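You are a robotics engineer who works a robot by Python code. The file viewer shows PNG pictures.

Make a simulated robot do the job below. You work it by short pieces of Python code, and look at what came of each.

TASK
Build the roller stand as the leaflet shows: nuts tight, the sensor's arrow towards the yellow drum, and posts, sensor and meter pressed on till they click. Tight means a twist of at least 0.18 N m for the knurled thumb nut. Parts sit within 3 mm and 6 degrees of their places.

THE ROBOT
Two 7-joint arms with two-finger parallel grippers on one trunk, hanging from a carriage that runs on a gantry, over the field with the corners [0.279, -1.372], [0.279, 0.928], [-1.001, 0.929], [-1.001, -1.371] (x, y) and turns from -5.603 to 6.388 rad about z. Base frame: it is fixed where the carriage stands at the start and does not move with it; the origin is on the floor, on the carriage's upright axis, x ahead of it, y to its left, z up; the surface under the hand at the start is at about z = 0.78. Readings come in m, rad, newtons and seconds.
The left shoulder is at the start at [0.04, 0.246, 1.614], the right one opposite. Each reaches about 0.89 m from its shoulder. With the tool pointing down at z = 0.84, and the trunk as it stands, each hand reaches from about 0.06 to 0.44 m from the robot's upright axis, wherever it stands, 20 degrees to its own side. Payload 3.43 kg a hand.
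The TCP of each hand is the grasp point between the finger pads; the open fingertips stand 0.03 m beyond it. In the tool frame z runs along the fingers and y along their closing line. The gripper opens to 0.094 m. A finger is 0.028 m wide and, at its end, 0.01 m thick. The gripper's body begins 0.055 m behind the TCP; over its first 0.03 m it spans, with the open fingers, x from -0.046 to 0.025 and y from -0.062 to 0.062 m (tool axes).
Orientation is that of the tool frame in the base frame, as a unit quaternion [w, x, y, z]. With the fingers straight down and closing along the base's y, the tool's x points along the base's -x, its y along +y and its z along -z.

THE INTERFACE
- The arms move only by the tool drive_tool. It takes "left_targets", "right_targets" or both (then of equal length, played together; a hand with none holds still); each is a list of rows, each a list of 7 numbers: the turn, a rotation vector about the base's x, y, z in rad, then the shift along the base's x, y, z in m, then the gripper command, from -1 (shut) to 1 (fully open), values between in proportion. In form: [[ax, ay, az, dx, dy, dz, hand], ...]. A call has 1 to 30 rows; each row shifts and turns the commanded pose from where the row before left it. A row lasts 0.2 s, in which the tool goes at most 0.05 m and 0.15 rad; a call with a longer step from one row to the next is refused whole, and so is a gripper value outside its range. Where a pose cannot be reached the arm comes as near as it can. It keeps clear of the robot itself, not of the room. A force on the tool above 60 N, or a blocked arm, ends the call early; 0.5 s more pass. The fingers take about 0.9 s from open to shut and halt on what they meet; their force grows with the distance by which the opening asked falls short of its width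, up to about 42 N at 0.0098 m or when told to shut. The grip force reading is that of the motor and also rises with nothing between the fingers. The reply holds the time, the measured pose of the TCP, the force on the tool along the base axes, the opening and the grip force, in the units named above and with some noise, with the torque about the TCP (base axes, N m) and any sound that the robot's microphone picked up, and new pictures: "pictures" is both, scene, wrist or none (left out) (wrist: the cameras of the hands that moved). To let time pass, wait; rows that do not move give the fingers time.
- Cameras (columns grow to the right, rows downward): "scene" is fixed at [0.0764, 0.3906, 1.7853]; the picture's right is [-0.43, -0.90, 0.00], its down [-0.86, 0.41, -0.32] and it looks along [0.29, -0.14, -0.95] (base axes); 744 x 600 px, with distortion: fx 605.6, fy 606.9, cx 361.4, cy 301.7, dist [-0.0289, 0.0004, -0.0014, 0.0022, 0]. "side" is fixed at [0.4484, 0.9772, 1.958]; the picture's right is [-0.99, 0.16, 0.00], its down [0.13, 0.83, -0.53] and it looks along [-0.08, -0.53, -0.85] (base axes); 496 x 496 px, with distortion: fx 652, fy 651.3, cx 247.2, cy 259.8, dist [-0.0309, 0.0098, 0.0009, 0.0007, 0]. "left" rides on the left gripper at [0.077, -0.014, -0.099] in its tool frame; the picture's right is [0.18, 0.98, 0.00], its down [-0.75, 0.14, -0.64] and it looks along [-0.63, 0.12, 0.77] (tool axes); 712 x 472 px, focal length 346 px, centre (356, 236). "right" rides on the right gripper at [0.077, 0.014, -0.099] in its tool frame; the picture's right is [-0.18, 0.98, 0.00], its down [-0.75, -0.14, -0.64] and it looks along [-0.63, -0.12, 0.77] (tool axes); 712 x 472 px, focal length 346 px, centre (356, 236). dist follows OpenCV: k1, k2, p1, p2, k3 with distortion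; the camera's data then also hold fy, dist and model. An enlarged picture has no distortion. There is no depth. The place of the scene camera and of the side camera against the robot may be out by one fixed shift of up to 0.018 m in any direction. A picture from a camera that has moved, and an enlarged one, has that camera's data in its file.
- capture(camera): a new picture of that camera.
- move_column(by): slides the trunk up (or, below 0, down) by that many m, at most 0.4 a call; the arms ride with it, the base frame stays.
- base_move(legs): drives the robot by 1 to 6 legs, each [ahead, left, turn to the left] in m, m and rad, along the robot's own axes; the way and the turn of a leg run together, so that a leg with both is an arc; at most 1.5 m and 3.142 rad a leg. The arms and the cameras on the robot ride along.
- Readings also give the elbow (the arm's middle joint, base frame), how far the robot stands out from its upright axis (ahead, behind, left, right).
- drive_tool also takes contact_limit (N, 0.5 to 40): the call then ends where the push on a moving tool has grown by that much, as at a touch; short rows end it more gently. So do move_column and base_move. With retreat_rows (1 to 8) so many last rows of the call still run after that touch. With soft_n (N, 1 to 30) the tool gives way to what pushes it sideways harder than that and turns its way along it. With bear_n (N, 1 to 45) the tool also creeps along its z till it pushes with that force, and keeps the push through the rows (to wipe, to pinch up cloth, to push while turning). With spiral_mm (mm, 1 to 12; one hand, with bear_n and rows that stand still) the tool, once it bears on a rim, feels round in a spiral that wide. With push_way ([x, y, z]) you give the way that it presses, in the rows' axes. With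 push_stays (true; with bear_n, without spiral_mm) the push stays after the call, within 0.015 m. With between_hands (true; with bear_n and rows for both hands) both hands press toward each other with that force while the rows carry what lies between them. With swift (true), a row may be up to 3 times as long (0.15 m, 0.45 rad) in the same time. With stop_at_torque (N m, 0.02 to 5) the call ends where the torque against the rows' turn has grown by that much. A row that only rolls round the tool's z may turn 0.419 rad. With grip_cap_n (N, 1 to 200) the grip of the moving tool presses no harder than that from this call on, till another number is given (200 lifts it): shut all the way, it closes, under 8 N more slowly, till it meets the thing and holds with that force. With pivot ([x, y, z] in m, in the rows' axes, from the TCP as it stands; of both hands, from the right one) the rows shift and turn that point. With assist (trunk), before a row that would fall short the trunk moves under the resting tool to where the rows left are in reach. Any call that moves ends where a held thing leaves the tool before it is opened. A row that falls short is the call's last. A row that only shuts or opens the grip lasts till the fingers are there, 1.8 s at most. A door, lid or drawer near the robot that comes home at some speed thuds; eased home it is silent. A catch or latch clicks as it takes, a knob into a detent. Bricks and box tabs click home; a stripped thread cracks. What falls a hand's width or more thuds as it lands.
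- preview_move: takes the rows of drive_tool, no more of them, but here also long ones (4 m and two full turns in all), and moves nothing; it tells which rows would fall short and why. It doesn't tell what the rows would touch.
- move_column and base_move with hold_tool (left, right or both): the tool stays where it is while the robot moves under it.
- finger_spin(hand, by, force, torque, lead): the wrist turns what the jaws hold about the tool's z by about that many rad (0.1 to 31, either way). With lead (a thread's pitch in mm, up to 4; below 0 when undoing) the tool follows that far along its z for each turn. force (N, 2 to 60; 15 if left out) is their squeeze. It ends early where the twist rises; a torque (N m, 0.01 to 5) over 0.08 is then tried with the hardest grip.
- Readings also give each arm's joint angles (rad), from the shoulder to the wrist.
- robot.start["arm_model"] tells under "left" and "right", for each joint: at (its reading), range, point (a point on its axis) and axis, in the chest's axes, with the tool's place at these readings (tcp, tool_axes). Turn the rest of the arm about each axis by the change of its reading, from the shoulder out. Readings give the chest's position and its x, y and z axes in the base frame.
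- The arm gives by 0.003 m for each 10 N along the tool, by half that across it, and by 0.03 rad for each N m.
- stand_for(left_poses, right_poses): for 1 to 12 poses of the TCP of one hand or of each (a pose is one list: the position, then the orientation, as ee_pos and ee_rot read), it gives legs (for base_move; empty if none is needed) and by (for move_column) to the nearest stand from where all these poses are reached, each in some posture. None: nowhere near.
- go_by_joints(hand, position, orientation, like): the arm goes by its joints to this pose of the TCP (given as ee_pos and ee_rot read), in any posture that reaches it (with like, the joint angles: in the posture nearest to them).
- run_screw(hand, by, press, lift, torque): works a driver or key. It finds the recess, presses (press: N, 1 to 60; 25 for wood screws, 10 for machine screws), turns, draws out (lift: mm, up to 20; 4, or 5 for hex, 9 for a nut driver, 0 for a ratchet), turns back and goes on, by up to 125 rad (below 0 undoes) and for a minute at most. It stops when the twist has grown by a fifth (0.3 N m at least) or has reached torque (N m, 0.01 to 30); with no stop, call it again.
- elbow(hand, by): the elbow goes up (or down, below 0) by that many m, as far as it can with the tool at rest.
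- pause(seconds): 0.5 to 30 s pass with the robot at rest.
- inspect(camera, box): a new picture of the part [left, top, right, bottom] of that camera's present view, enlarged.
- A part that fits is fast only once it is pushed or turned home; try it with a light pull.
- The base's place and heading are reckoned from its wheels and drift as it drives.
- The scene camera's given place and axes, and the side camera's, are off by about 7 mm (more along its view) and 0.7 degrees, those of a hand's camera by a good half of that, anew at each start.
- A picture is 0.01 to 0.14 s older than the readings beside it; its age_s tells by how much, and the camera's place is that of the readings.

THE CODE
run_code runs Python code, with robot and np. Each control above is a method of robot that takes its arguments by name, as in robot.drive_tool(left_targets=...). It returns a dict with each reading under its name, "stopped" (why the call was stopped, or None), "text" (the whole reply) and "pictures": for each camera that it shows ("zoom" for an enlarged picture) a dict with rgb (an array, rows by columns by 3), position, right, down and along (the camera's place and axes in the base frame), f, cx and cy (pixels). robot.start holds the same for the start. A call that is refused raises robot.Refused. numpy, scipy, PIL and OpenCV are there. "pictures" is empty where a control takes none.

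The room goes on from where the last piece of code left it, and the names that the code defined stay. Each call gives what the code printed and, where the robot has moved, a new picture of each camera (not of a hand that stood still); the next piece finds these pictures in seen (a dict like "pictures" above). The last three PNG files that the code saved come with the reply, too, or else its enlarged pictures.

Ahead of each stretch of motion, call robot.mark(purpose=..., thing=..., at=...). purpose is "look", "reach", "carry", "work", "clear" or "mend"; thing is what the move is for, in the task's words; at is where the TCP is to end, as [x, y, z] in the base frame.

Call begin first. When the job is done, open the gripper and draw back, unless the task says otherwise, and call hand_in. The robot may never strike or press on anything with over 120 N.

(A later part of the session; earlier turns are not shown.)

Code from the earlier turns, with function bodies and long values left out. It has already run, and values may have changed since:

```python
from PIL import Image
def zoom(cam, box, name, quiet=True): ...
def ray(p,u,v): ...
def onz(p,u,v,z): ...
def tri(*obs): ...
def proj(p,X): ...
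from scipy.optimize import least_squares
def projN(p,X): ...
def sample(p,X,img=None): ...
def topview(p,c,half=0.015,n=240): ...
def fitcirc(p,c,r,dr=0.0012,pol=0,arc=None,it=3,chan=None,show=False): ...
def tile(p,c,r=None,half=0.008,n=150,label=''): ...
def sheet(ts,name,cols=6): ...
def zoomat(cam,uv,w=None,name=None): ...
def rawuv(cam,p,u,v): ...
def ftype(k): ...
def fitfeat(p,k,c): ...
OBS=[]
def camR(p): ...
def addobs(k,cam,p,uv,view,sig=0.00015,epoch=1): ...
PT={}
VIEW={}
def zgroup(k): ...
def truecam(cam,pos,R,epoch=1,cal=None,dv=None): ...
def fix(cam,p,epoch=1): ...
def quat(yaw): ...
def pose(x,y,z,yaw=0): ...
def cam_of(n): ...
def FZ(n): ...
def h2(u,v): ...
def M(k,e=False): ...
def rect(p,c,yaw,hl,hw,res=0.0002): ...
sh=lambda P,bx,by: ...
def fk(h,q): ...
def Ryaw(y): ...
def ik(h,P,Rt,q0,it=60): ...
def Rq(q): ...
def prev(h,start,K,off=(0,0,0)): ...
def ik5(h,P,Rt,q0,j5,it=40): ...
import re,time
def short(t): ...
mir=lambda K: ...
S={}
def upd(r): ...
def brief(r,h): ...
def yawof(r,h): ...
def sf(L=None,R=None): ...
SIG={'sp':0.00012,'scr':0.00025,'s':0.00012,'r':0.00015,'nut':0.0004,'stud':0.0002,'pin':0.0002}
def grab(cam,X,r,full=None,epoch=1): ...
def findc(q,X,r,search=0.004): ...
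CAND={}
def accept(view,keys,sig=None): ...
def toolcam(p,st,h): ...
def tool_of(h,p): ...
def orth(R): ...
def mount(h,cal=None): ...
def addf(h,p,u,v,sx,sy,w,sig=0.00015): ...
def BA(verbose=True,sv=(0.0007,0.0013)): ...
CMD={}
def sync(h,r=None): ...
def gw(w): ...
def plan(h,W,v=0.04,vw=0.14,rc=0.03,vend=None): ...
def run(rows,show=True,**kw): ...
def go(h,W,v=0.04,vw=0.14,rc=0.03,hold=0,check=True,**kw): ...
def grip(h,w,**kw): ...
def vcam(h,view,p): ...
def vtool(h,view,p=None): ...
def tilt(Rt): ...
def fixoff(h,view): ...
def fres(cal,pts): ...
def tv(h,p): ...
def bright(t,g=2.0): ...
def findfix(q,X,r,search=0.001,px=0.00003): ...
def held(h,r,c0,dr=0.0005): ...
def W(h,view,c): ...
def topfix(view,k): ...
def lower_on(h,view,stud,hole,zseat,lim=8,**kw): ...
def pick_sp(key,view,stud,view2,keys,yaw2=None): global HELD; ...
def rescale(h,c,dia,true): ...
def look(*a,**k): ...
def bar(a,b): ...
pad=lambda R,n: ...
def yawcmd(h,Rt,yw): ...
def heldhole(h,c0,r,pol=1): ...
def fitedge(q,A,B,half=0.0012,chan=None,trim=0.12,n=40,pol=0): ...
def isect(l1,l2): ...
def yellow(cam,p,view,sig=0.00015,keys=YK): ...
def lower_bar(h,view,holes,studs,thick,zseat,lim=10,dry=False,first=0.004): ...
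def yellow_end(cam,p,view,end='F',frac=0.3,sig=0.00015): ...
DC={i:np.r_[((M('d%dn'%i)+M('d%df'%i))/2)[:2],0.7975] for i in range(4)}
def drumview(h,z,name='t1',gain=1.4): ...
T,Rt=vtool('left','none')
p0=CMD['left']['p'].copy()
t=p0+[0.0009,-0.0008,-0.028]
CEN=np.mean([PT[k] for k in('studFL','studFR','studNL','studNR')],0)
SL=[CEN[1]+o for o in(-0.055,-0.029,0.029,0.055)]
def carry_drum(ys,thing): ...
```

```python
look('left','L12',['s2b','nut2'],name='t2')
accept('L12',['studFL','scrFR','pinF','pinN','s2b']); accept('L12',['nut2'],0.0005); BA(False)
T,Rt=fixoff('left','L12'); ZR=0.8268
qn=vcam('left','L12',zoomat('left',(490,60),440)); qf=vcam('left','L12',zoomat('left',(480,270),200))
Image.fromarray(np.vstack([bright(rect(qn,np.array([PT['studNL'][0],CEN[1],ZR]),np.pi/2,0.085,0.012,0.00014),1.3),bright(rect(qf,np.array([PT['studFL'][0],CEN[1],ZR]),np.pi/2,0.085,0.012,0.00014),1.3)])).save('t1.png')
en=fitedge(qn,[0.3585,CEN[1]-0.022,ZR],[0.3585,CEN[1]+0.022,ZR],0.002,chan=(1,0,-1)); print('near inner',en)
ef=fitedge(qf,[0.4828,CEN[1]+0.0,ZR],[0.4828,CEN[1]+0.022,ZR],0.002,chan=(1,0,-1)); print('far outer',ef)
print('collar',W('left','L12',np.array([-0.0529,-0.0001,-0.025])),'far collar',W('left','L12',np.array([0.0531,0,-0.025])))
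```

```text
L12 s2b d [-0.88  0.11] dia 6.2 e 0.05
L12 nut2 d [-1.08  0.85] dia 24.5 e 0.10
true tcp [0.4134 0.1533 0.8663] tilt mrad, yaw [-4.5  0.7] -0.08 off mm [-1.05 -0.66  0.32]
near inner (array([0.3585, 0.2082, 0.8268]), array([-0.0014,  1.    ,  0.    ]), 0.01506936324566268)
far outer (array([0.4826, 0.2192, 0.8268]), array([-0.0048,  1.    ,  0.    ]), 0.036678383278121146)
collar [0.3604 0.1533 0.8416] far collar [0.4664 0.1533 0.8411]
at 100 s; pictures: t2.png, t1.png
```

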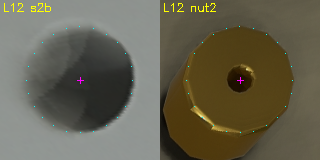

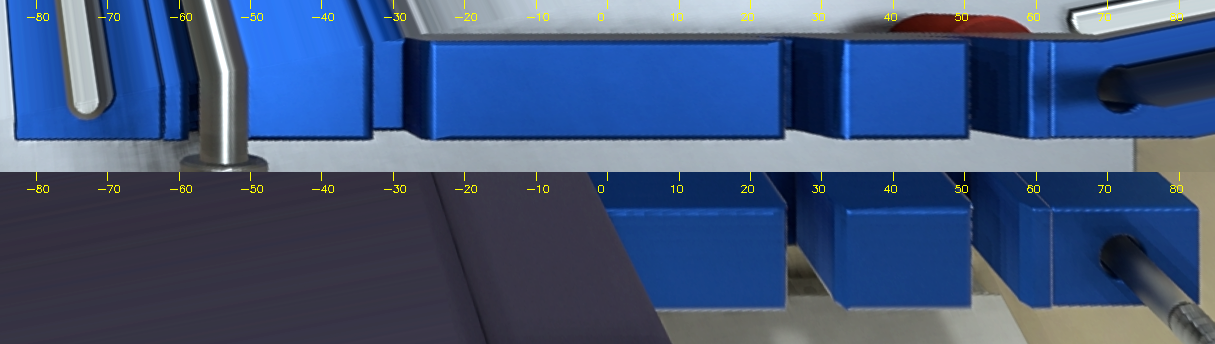

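```python
def set_drum(view,ys,xo,zd,opening,thing,zax=0.8226,yo=-0.0001):
    T,Rt=vtool('left',view); c=W('left',view,np.array([xo,yo,zd])); d=np.array([0.4136,ys,zax])-c; dyaw=np.radians(0.03-tilt(Rt)[1])
    print('shift',d*1e3,'yaw',np.degrees(dyaw)); g=CMD['left']['g']
    n=int(np.ceil((-d[2]-0.004)/0.004))
    rows=[[0,0,float(dyaw),float(d[0]),float(d[1]),-0.002,g],[0,0,0,0,0,-0.002,g]]+[[0,0,0,0,0,float((d[2]+0.004)/n),g]]*n
    z0=CMD['left']['p'][2]+d[2]
    r=run({'left':rows},contact_limit=6)
    if r['left_ee_pos'][2]-z0<0.0025:
        p=CMD['left']['p']; robot.mark(purpose='clear',thing=thing,at=[float(p[0]),float(p[1]),0.885])
        r=grip('left',opening); return True
    return False
def to_rack(i,thing):
    p0=CMD['left']['p'].copy(); d=DC[i]+[0.0008,-0.0003,0]
    robot.mark(purpose='reach',thing=thing,at=[float(d[0]),float(d[1]),0.823])
    w=(CMD['left']['g']+1)/2*0.0942
    r=go('left',[(p0[0],p0[1],0.868,None,w),(p0[0],p0[1]+0.002,0.885,None,w),(p0[0]+0.005,0.33,0.885),(0.46,max(0.40,d[1]-0.05),0.885,0,0.025),(d[0],d[1],0.875),(d[0],d[1],0.85)],rc=0.035)
    time.sleep(0.5); return r
ok=set_drum('L12',SL[0],0.0001,-0.0253,0.019,'yellow drum')
if ok:
    time.sleep(0.3); zoomat('left',(360,130),400,'l_t')
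    r=to_rack(0,'black drum'); qh=drumview('left',0.7975-0.8508,gain=2.2)
```

```text
shift [  0.164   -0.036  -18.4222] yaw 0.11
left pos [0.4152 0.1534 0.8489] yaw -0.23 w 0.0106 gF 25.1 F [-0.9, 0.4, 0.3]  M [-0.03, 0.0, -0.01] stop None t 101.3
   >> left joints allow a turn about the tool's z of: [6.283, -2.967]
left pos [0.4151 0.1534 0.8489] yaw -0.11 w 0.0211 gF 0.1 F [-0.1, -0.6, -0.2] [-0.01, -0.14, 0.06] M [0.0, 0.01, -0.02] stop None t 103.2
   >> left joints allow a turn about the tool's z of: [6.283, -2.967]
left pos [0.6243 0.4072 0.8518] yaw -0.23 w 0.0247 gF 0.0 F [0.3, 1.6, 0.2]  M [0.0, 0.01, 0.04] stop None t 106.5
   >> left joints allow a turn about the tool's z of: [5.76, -3.665]
x -32: y -0.61 dia 17.73 0.02 0.03
x -48: y 0.55 dia 3.52 0.01 0.03
x -7: y -0.40 dia 11.54 0.01 0.03
x 33: y -0.76 dia 18.22 0.04 0.04
at 106 s; pictures: scene, left, side, l_t.png, t1.png
```

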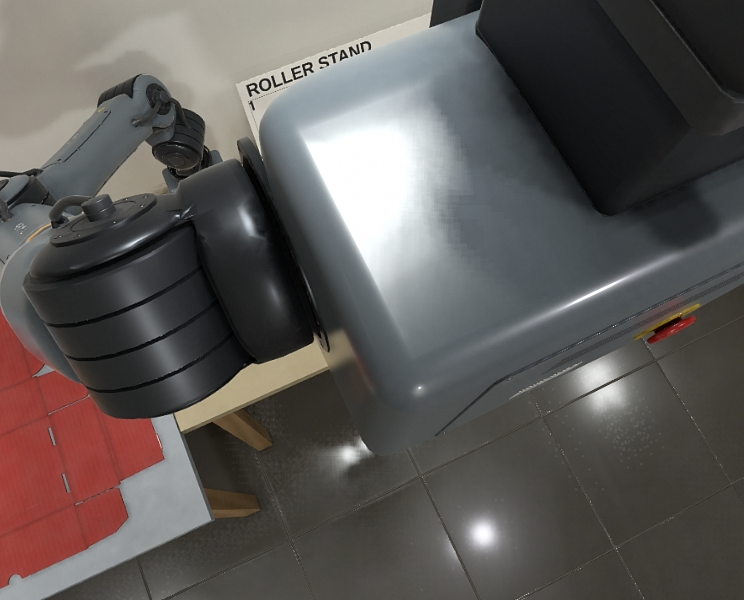

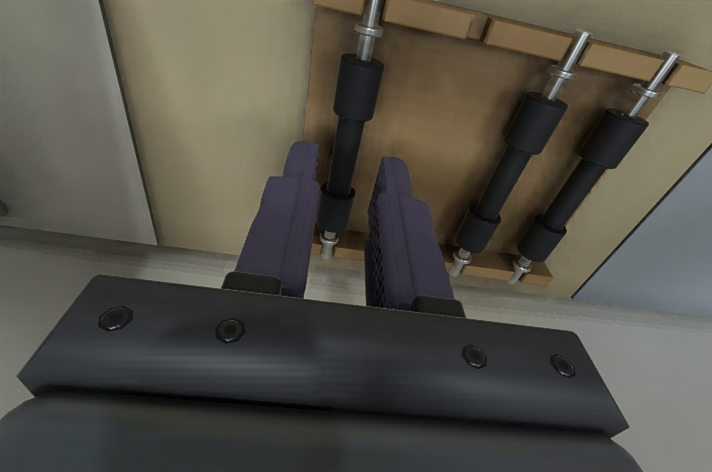

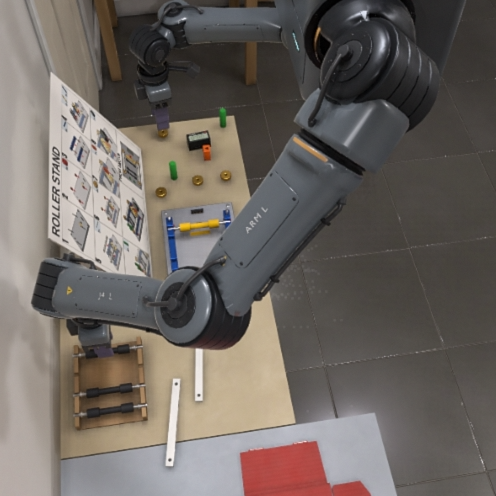

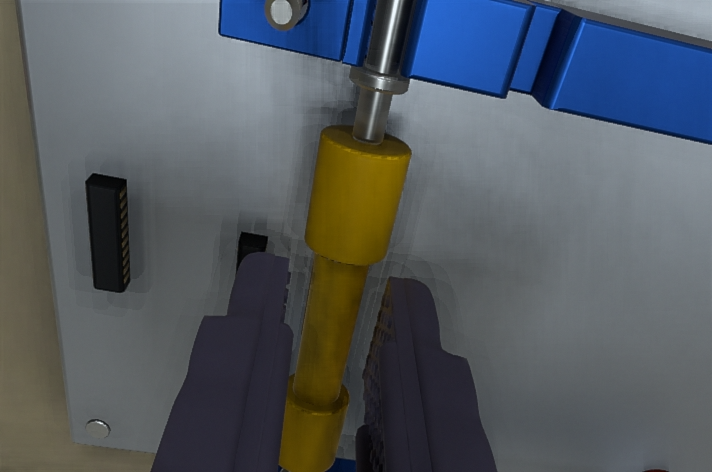

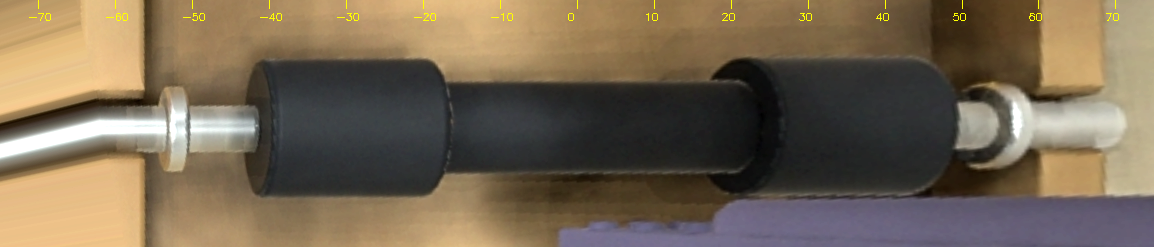

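```python
def get_drum(dx,dy):
    p0=CMD['left']['p'].copy(); t=p0+[dx,dy,-0.028]
    r=go('left',[(t[0],t[1],t[2]+0.016),t],v=0.02,rc=0.005)
    r=grip('left',-1); assert 0.009<r['left_width']<0.013
get_drum(0.0007,-0.0006)
r=carry_drum(SL[1],'black drum')
ts=look('left','L13',['studFL','studFR','studNR','studNL','scrFR','scrFL','pinF','pinN','s2b','nut2'],name='t2')
qh=drumview('left',-0.025,gain=2)
```

```text
left pos [0.6246 0.4061 0.8223] yaw -0.23 w 0.0247 gF 0.0 F [-0.7, 0.9, -0.8]  M [0.0, 0.02, -0.01] stop None t 107.3
   >> left joints allow a turn about the tool's z of: [5.585, -3.491]
left pos [0.6247 0.4066 0.8224] yaw -0.23 w 0.0109 gF 17.1 F [-0.6, 0.5, 0.6] [-0.28, 0.47, 0.11] M [0.02, 0.03, 0.07] stop None t 108.2
   >> left joints allow a turn about the tool's z of: [5.585, -3.491]
left pos [0.4146 0.1805 0.8667] yaw 0.11 w 0.0109 gF 25.1 F [-0.2, 0.0, -0.4]  M [-0.01, 0.0, 0.0] stop None t 111.5
   >> left joints allow a turn about the tool's z of: [6.283, -3.316]
[0.55, 0.157, -1.463, 1.463, -1.272, -0.979, 2.66] [0.3932, 0.4714, 1.1742]
L13 scrFR d [-0.63 -0.7 ] dia 8.4 e 0.13
L13 scrFL d [0.89 0.07] dia 8.2 e 0.12
L13 s2b d [-0.64 -0.27] dia 6.2 e 0.05
L13 nut2 d [-0.71 -0.89] dia 24.6 e 0.14
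L13 studFL d [-0.39 -0.37] dia 3.0 e 0.00
L13 studFR d [-0.54 -0.67] dia 3.0 e 0.00
L13 studNL d [-0.79 -0.25] dia 3.0 e 0.00
L13 pinF d [-0.51 -0.43] dia 3.0 e 0.00
L13 pinN d [-0.48 -0.37] dia 3.0 e 0.00
x -32: y -0.15 dia 18.03 0.01 0.02
x -48: y 1.09 dia 3.18 0.37 0.0
x -7: y 0.88 dia 12.46 0.62 0.2
x 33: y 0.87 dia 20.31 0.31 0.1
at 111 s; pictures: scene, left, side, t2.png, t1.png
```

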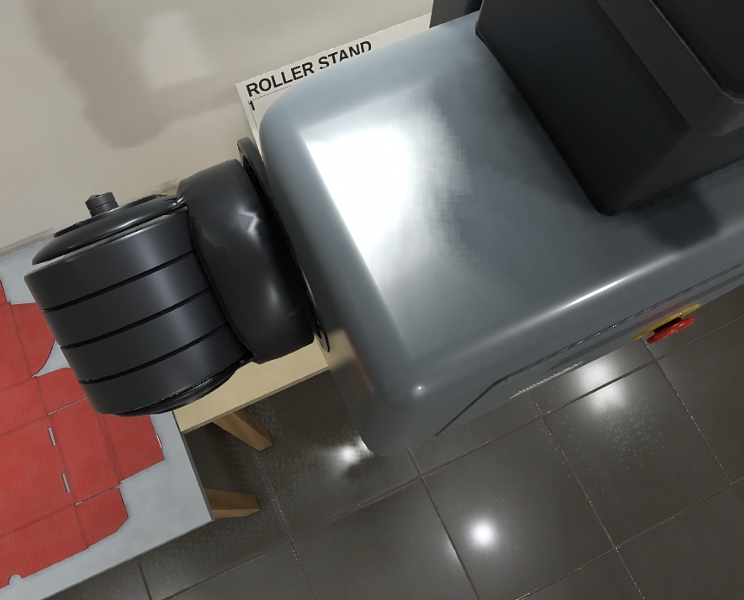

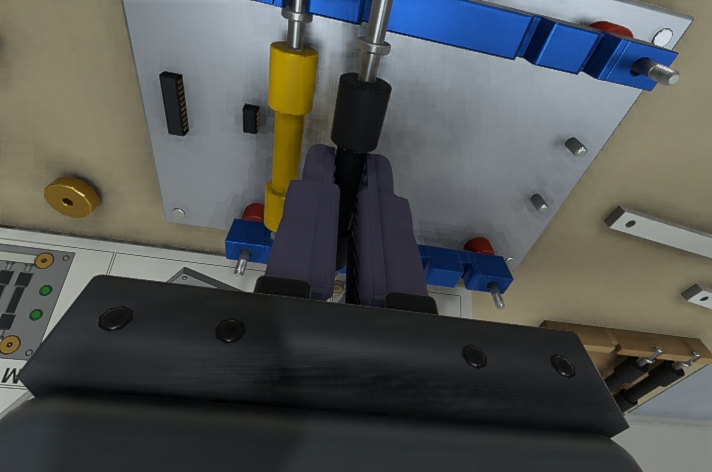

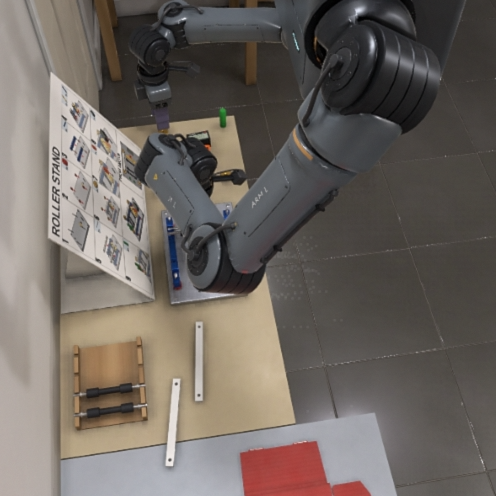

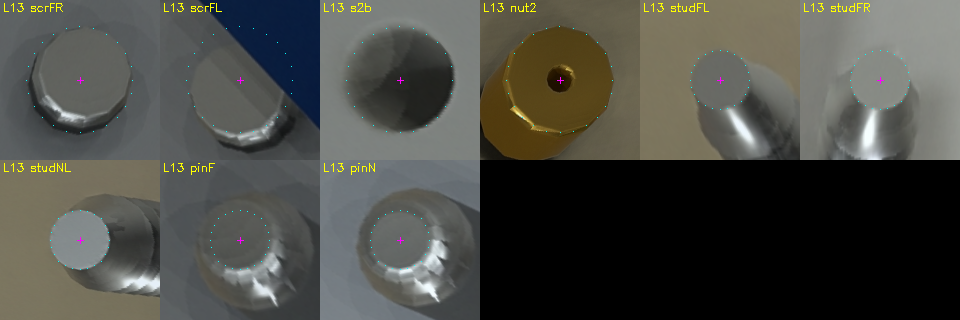

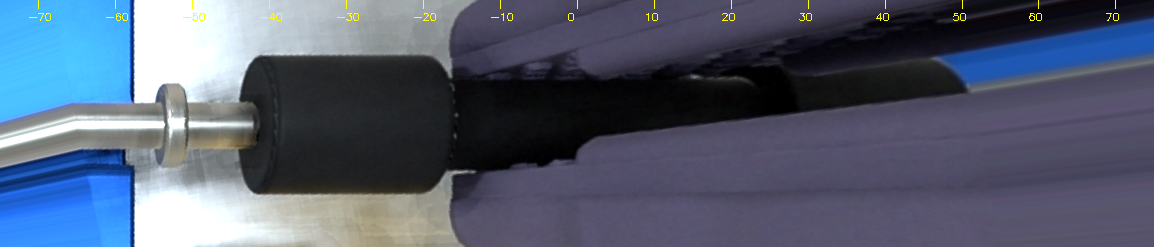

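```python
def pnp(view,sv=(0.0007,0.0013)):
    O=[o for o in OBS if o['view']==view]
    def f(v):
        out=[v[:3]/sv[0],v[3:]/sv[1]]
        for o in O:
            P,Rt=truecam(o['cam'],o['pos'],o['R'],1,dv=v); d=Rt.T@(PT[o['k']]-P); e=(d[:2]-o['xy']*d[2])/o['sig']; out.append(e/np.sqrt(np.sqrt(1+e@e/6)))
        return np.concatenate(out)
    res=least_squares(f,np.zeros(6),x_scale=1e-3); VIEW[view]=res.x
    sd=np.sqrt(np.diag(np.linalg.inv(res.jac.T@res.jac)))
    print(view,'dv',(res.x*1e3).round(1),'sd',(sd*1e3).round(1),'res',{o['k']:round(float(np.linalg.norm(res.fun[6+2*i:8+2*i])),1) for i,o in enumerate(O)})
accept('L13',['studFL','studFR','studNL','scrFR','pinF','pinN','s2b']); pnp('L13'); fixoff('left','L13')
ok=set_drum('L13',SL[1],0.0001,-0.0253,0.0148,'black drum')
if ok:
    time.sleep(0.3); zoomat('left',(340,130),400,'l_t')
    r=to_rack(2,'black drum'); qh=drumview('left',0.7975-0.8508,gain=2.2)
```

```text
L13 dv [ 0.7  0.6 -0.3 -0.1 -0.4  0.1] sd [0.2 0.2 0.2 0.7 1.1 0.7] res {'studFL': 0.2, 'studFR': 0.2, 'studNL': 0.7, 'scrFR': 0.2, 'pinF': 0.5, 'pinN': 0.9, 's2b': 0.4}
true tcp [0.4143 0.1801 0.8671] tilt mrad, yaw [-0.   2.7] 0.06 off mm [-0.08  0.19  1.14]
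shift [ -0.7783  -0.8763 -19.2377] yaw -0.03
left pos [0.4141 0.1797 0.8542] yaw 0.11 w 0.0109 gF 24.6 F [0.2, 0.1, -0.5]  M [0.0, -0.02, 0.01] stop stopped in row 6 (left hand): the force on the tool changed by as much as was asked; the commanded pose now lies on the row's line, as far along as the tool got t 113.3
   >> left joints allow a turn about the tool's z of: [6.283, -3.142] | stopped in row 6 (left hand): the force on the tool changed by as much as was asked; the commanded pose now lies on the row's line, as far along as the tool got
at 113 s; pictures: scene, left, side
```

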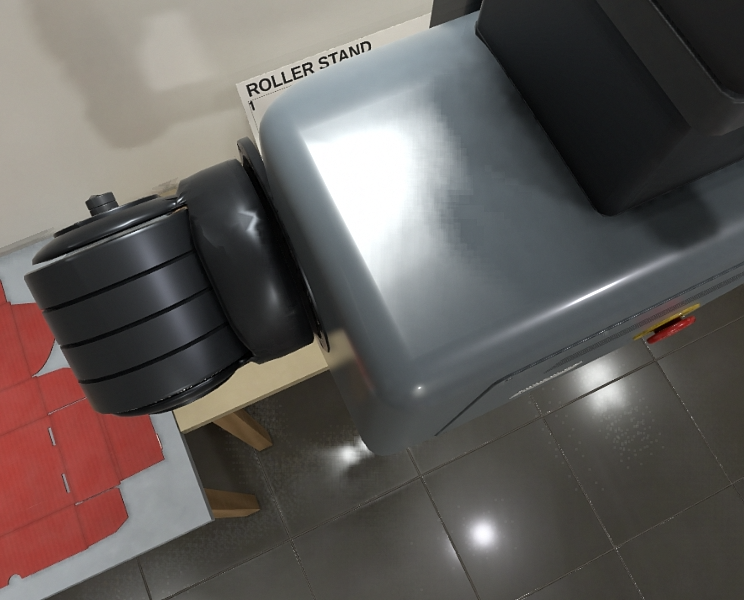

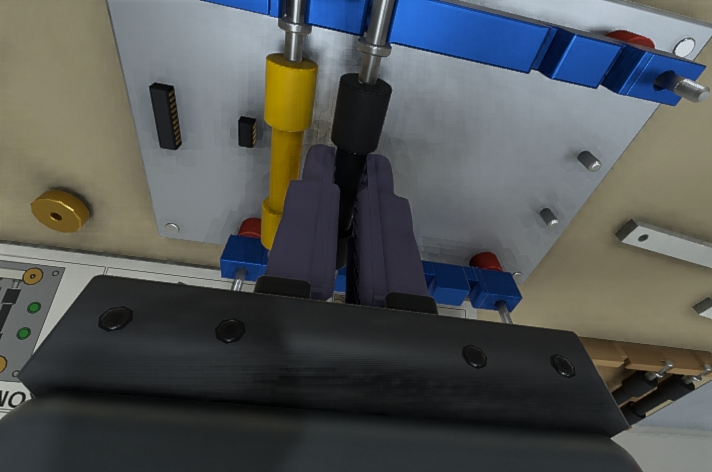

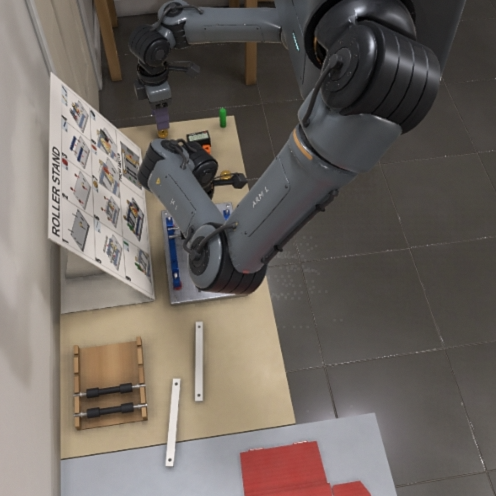

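```python
ts=look('left','L14',['studNL','scrFR','scrNL','pinF','pinN','s2b'],name='t2')
accept('L14',['studNL','scrFR','pinF','pinN','s2b']); pnp('L14'); T,Rt=fixoff('left','L14')
print('ends',W('left','L14',np.array([-0.062,-0.0002,-0.0253])),W('left','L14',np.array([0.062,0,-0.0253])),'slot y',SL[1])
p=zoomat('left',(360,35),130,'l_t'); qn=vcam('left','L14',p)
Image.fromarray(bright(rect(qn,np.array([PT['studNL'][0]+0.004,SL[1]-0.008,ZR]),np.pi/2,0.025,0.012,0.00005),1.3)).save('t1.png')
```

```text
L14 scrFR d [-0.12  0.39] dia 8.7 e 0.15
L14 scrNL d [-0.67  0.34] dia 8.9 e 0.15
L14 s2b d [-0.83  0.71] dia 6.2 e 0.06
L14 studNL d [-0.89  0.65] dia 3.0 e 0.00
L14 pinF d [-0.56  0.59] dia 3.0 e 0.00
L14 pinN d [-0.62  0.62] dia 3.0 e 0.00
L14 dv [ 0.6 -0.4 -0.3  0.3 -0.1 -1.2] sd [0.2 0.3 0.2 0.8 1.1 0.8] res {'studNL': 0.9, 'scrFR': 0.6, 'pinF': 0.7, 'pinN': 0.5, 's2b': 0.4}
true tcp [0.4132 0.1792 0.8542] tilt mrad, yaw [0.9 2.6] 0.06 off mm [-0.85 -0.44  0.  ]
ends [0.3512 0.179  0.8288] [0.4752 0.1793 0.829 ] slot y 0.17922008104626327
at 113 s; pictures: t2.png, l_t.png, t1.png
```

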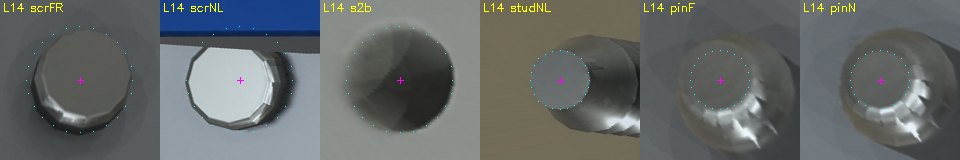

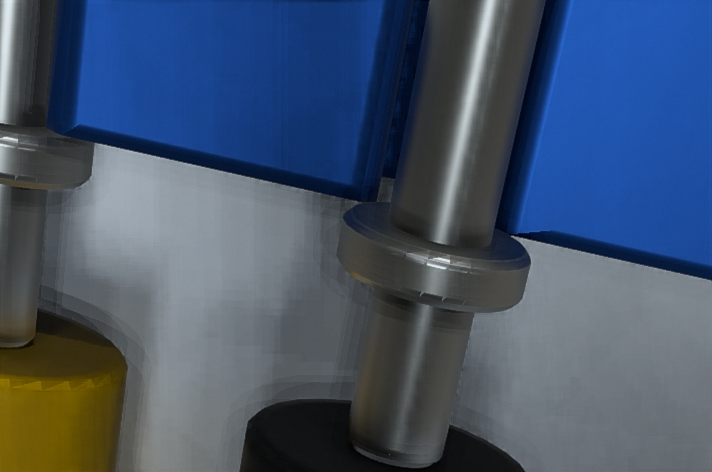

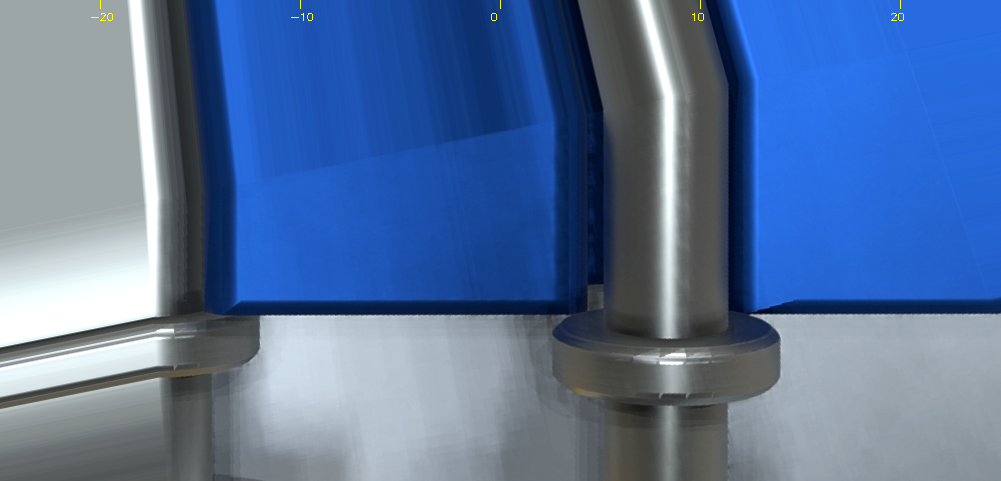

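```python
g=CMD['left']['g']
r=run({'left':[[0,0,0,0.0003,-0.0002,-0.001,g]]+[[0,0,0,0,0,-0.0013,g]]*4},contact_limit=7)
```

```text
left pos [0.4132 0.1786 0.8536] yaw -0.00 w 0.0109 gF 24.5 F [0.3, 0.2, -0.3]  M [0.02, 0.03, -0.06] stop stopped in row 5 (left hand): the force on the tool changed by as much as was asked; the commanded pose now lies on the row's line, as far along as the tool got t 114.7
   >> left joints allow a turn about the tool's z of: [6.283, -3.142] | stopped in row 5 (left hand): the force on the tool changed by as much as was asked; the commanded pose now lies on the row's line, as far along as the tool got
at 115 s; pictures: scene, side
```

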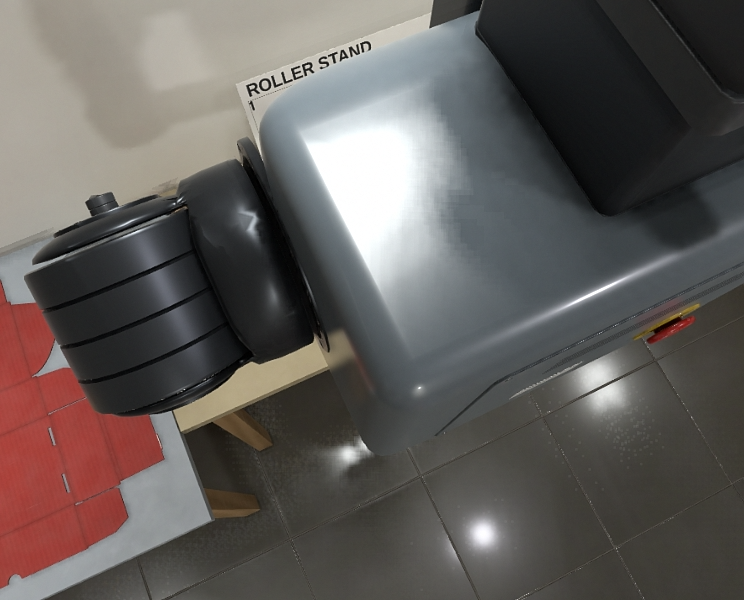

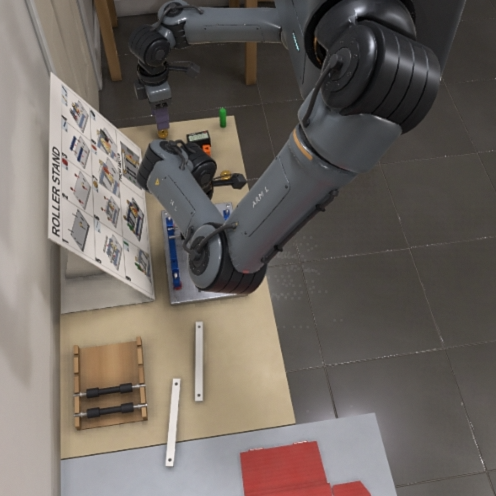

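```python
p=zoomat('left',(310,175),150); Image.fromarray(bright(p['rgb'],1.7)).save('t1.png')
p2=zoomat('left',(340,255),150); Image.fromarray(bright(p2['rgb'],2.5)).save('t2.png')
qh=tv('left',zoomat('left',(310,150),300))
Image.fromarray(bright(rect(qh,np.array([0,-0.012,-0.030]),0,0.06,0.03,0.00012),1.7)).save('t3.png')
print(S['left_joint angles'],S['left_elbow'])
```

```text
[0.543, 0.154, -1.478, 1.419, -1.199, -0.958, 2.587] [0.3914, 0.4744, 1.176]
at 115 s; pictures: t1.png, t2.png, t3.png
```

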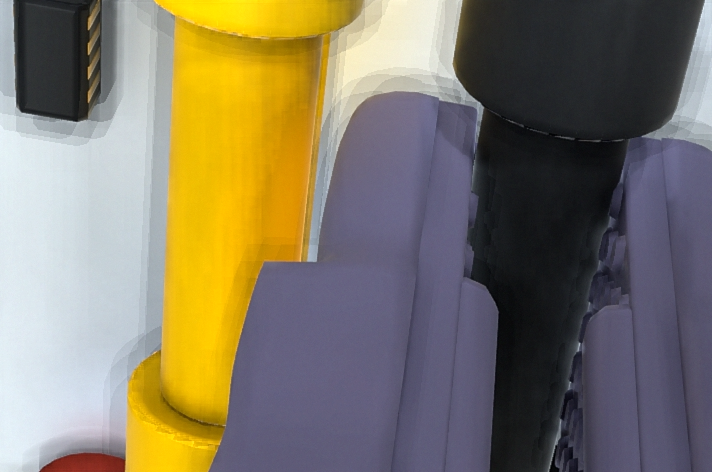

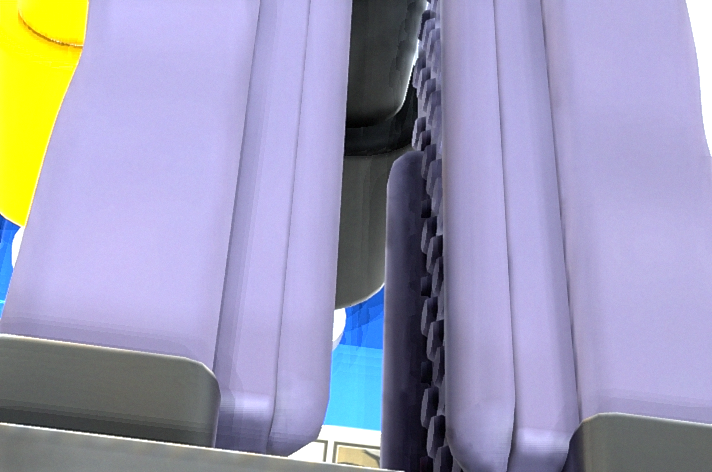

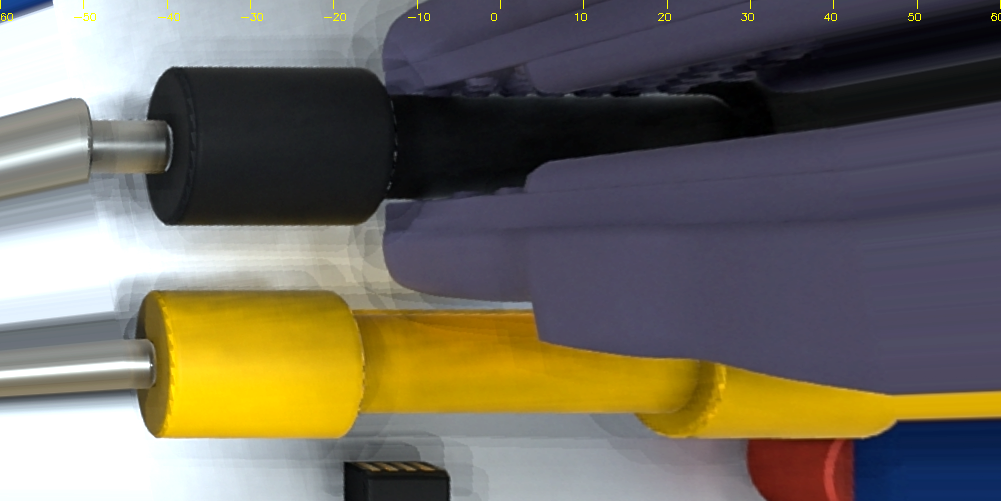

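```python
robot.mark(purpose='mend',thing='black drum',at=[0.4136,0.179,0.848])
r=run({'left':[[0,0,0,0,0,-0.001,g],[0,0,0,0,0,-0.001,g]]+[[0,0,0,0,0,0,g]]*4})
print(r['left_ee_rot'])
```

```text
left pos [0.4132 0.1786 0.8534] yaw -0.12 w 0.0109 gF 24.9 F [0.4, 0.1, 7.2] [-0.45, 0.78, 6.05] M [0.04, 0.37, 0.02] stop None t 116.0
   >> left joints allow a turn about the tool's z of: [6.283, -3.142]
[-0.004, 0.001, 1.0, 0.001]
at 116 s; pictures: scene, side
```

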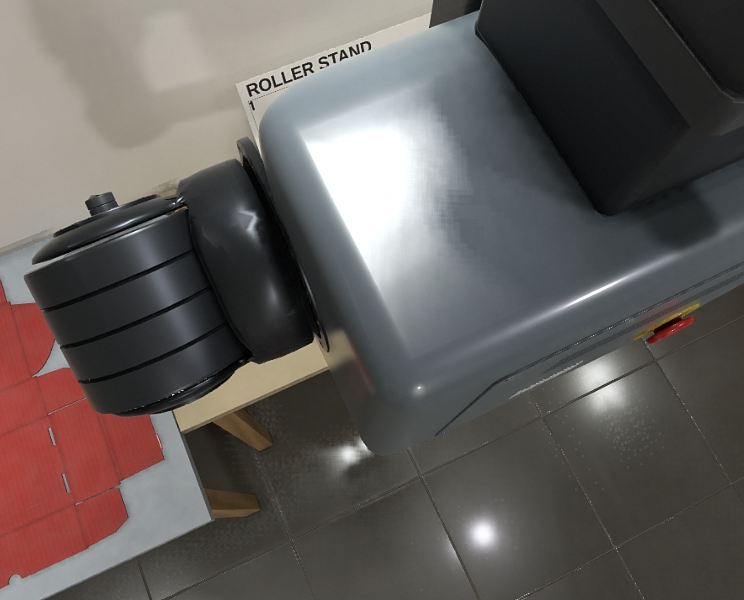

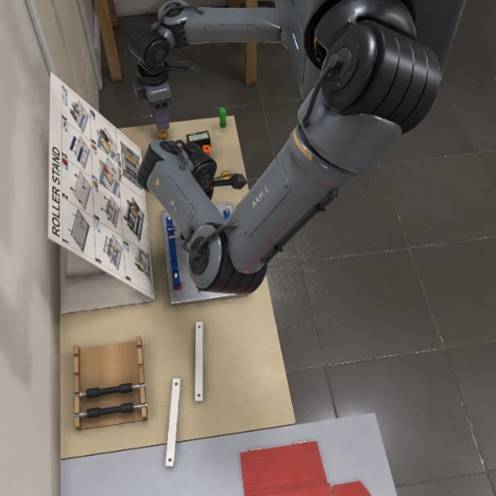

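```python
ts=look('left','L15',['studNL','scrFR','pinF','pinN','s2b'],name='t2')
accept('L15',['studNL','scrFR','pinF','pinN','s2b']); pnp('L15'); T,Rt=fixoff('left','L15')
print('near end',W('left','L15',np.array([-0.062,-0.0002,-0.0253])))
p=zoomat('left',(378,28),84,'l_t'); qn=vcam('left','L15',p); print(qn['position'])
Image.fromarray(bright(rect(qn,np.array([0.3585,SL[1],ZR]),np.pi/2,0.012,0.008,0.000025),1.7)).save('t1.png')
```

```text
L15 scrFR d [-0.84  0.26] dia 8.5 e 0.16
L15 s2b d [-0.24 -0.02] dia 6.2 e 0.06
L15 pinF d [-0.27 -0.11] dia 3.0 e 0.00
L15 pinN d [-0.21 -0.02] dia 3.0 e 0.00
Traceback (most recent call last):
  File "code76", line 3, in <module>
    accept('L15',['studNL','scrFR','pinF','pinN','s2b']); pnp('L15'); T,Rt=fixoff('left','L15')
    ~~~~~~^^^^^^^^^^^^^^^^^^^^^^^^^^^^^^^^^^^^^^^^^^^^^^
  File "code29", line 39, in accept
    cam,p,uv,ep,c,q=CAND[view,k]; addobs(k,cam,p,uv,view,sig=sig or SIG[ftype(k)],epoch=ep)
                    ~~~~^^^^^^^^
KeyError: ('L15', 'studNL')
at 116 s; pictures: t2.png
```

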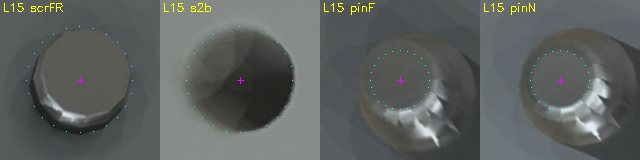

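```python
def accept(view,keys,sig=None):
    for k in keys:
        if (view,k) in CAND:
            cam,p,uv,ep,c,q=CAND[view,k]; addobs(k,cam,p,uv,view,sig=sig or SIG[ftype(k)],epoch=ep)
accept('L15',['pinF','pinN','s2b']); accept('L15',['scrFR'],0.0004); pnp('L15'); T,Rt=fixoff('left','L15')
print('near end',W('left','L15',np.array([-0.062,-0.0002,-0.0253])))
p=zoomat('left',(378,28),84,'l_t'); qn=vcam('left','L15',p); print(qn['position'])
Image.fromarray(bright(rect(qn,np.array([0.3585,SL[1],ZR]),np.pi/2,0.012,0.008,0.000025),1.7)).save('t1.png')
```

```text
L15 dv [ 0.2  0.   0.2 -0.5 -0.3  0.2] sd [0.3 0.3 0.3 1.  1.2 0.9] res {'pinF': 0.3, 'pinN': 0.2, 's2b': 0.2, 'scrFR': 0.7}
true tcp [0.4136 0.179  0.8524] tilt mrad, yaw [-9.7 -0.3] -0.23 off mm [0.08 0.36 0.81]
near end [0.3513 0.179  0.8277]
[0.338  0.1681 0.9505]
at 116 s; pictures: l_t.png, t1.png
```

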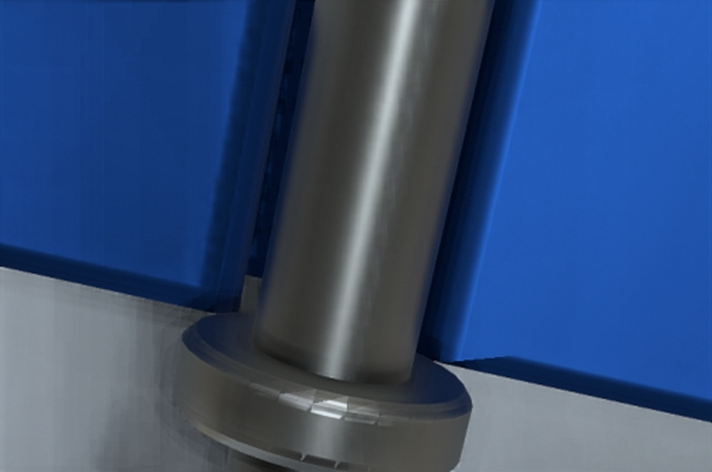

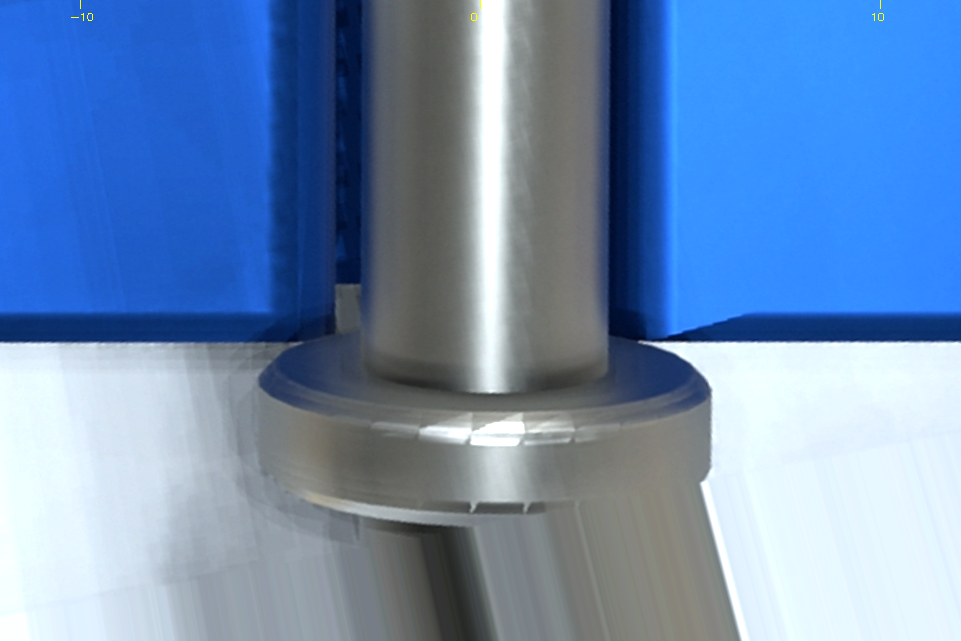

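```python
r=run({'left':[[0,0,0,0,0,0.0035,g],[0,0,0,0.0007,-0.0003,0,g],[0,0,0,0,0,0,g]]+[[0,0,0,0,0,-0.0015,g]]*5+[[0,0,0,0,0,0,g]]*2},contact_limit=8)
print(CMD['left'])
```

```text
left pos [0.4132 0.1785 0.8526] yaw -0.12 w 0.0109 gF 24.6 F [0.5, 0.2, -0.3]  M [-0.03, 0.02, 0.0] stop stopped in row 8 (left hand): the force on the tool changed by as much as was asked; the commanded pose now lies on the row's line, as far along as the tool got t 118.1
   >> left joints allow a turn about the tool's z of: [6.283, -3.142] | stopped in row 8 (left hand): the force on the tool changed by as much as was asked; the commanded pose now lies on the row's line, as far along as the tool got
{'p': array([0.4132, 0.1785, 0.8526]), 'yaw': np.float64(-0.0020079691897186003), 'g': np.float64(-1.0)}
at 118 s; pictures: scene, side
```

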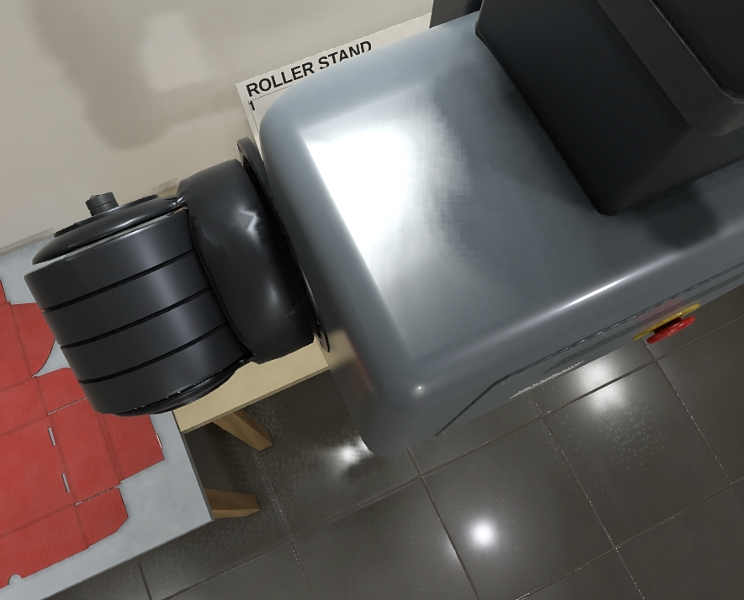

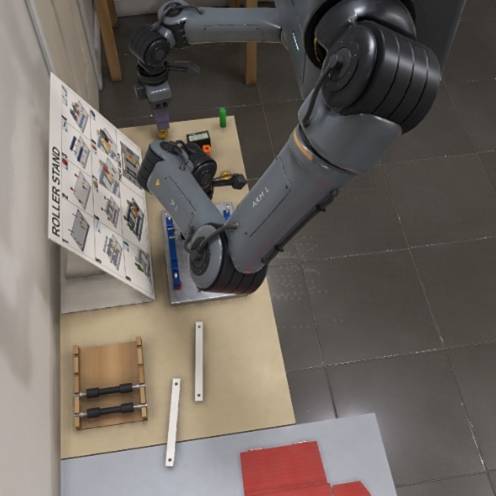

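```python
ts=look('left','L16',['studNL','scrFR','pinF','pinN','s2b'],name='t2')
accept('L16',['pinF','pinN','s2b']); accept('L16',['scrFR'],0.0004); pnp('L16'); T,Rt=fixoff('left','L16')
print('near end',W('left','L16',np.array([-0.062,-0.0002,-0.0253])))
p=zoomat('left',(372,32),100,'l_t'); qn=vcam('left','L16',p); print(qn['position'])
Image.fromarray(bright(rect(qn,np.array([0.3585,SL[1],ZR]),np.pi/2,0.012,0.008,0.000025),1.7)).save('t1.png')
qh=drumview('left',-0.025,'t3',gain=2)
```

```text
L16 scrFR d [0.11 0.8 ] dia 8.4 e 0.15
L16 s2b d [0.12 0.44] dia 6.2 e 0.05
L16 pinF d [0.24 0.47] dia 3.0 e 0.00
L16 pinN d [0.27 0.53] dia 3.0 e 0.00
L16 dv [-0.3 -0.5  0.1 -0.2 -0.1 -0.3] sd [0.3 0.3 0.3 1.  1.2 0.9] res {'pinF': 0.3, 'pinN': 0.4, 's2b': 0.3, 'scrFR': 0.4}
true tcp [0.4133 0.1792 0.852 ] tilt mrad, yaw [-8.5 -1.4] -0.23 off mm [-0.14  0.61 -0.55]
near end [0.3511 0.1792 0.8273]
[0.3376 0.1684 0.95  ]
x -32: y 0.04 dia 18.31 0.02 0.01
x -48: y 1.28 dia 3.56 0.01 0.0
x -7: y 0.69 dia 12.80 0.65 0.12
x 33: y 0.12 dia 19.25 1.48 0.25
at 118 s; pictures: l_t.png, t1.png, t3.png
```

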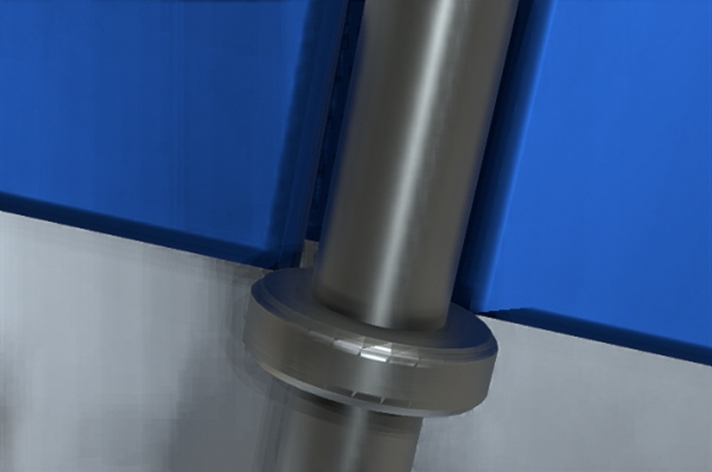

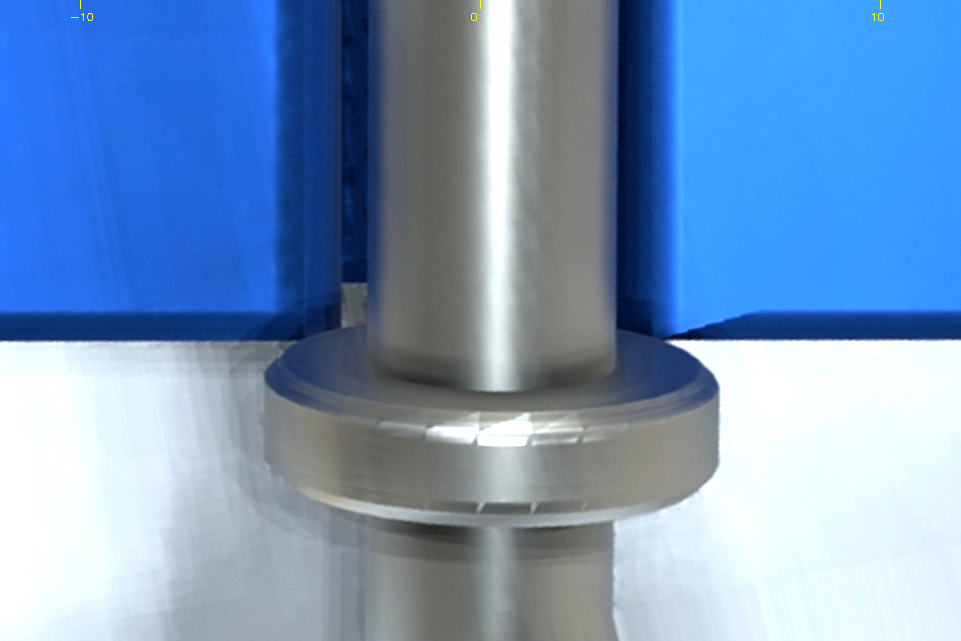

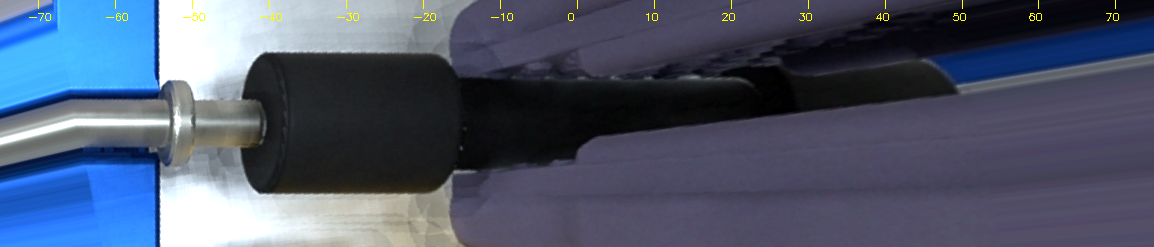

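```python
r=run({'left':[[0,0,0,0.0012,0,0.0005,g],[0,0,0,0,0,0,g],[0,0,0,0,0,0,g]]})
ts=look('left','L17',['scrFR','pinF','pinN','s2b'],name='t2')
accept('L17',['pinF','pinN','s2b']); accept('L17',['scrFR'],0.0004); pnp('L17'); T,Rt=fixoff('left','L17')
p=zoomat('left',(372,32),100); qn=vcam('left','L17',p)
Image.fromarray(bright(rect(qn,np.array([0.3585,SL[1],ZR]),np.pi/2,0.012,0.008,0.000025),1.7)).save('t1.png')
```

```text
left pos [0.4147 0.1776 0.853 ] yaw -0.11 w 0.0109 gF 24.5 F [-1.0, 1.1, -0.2] [0.18, 0.37, -0.34] M [0.0, 0.06, 0.04] stop None t 118.7
   >> left joints allow a turn about the tool's z of: [6.283, -3.142]
L17 scrFR d [-0.44 -1.17] dia 8.5 e 0.17
L17 s2b d [-0.59 -0.18] dia 6.2 e 0.05
L17 pinF d [-0.44 -0.45] dia 3.0 e 0.00
L17 pinN d [-0.56 -0.33] dia 3.0 e 0.00
L17 dv [ 0.7  0.7 -0.4  0.1 -0.3 -0.3] sd [0.3 0.3 0.3 1.  1.2 0.9] res {'pinF': 0.7, 'pinN': 0.2, 's2b': 0.5, 'scrFR': 0.7}
true tcp [0.4149 0.1784 0.8532] tilt mrad, yaw [-2.7 -3.9] -0.16 off mm [ 0.37 -0.17  0.09]
at 119 s; pictures: scene, side, t2.png, t1.png
```

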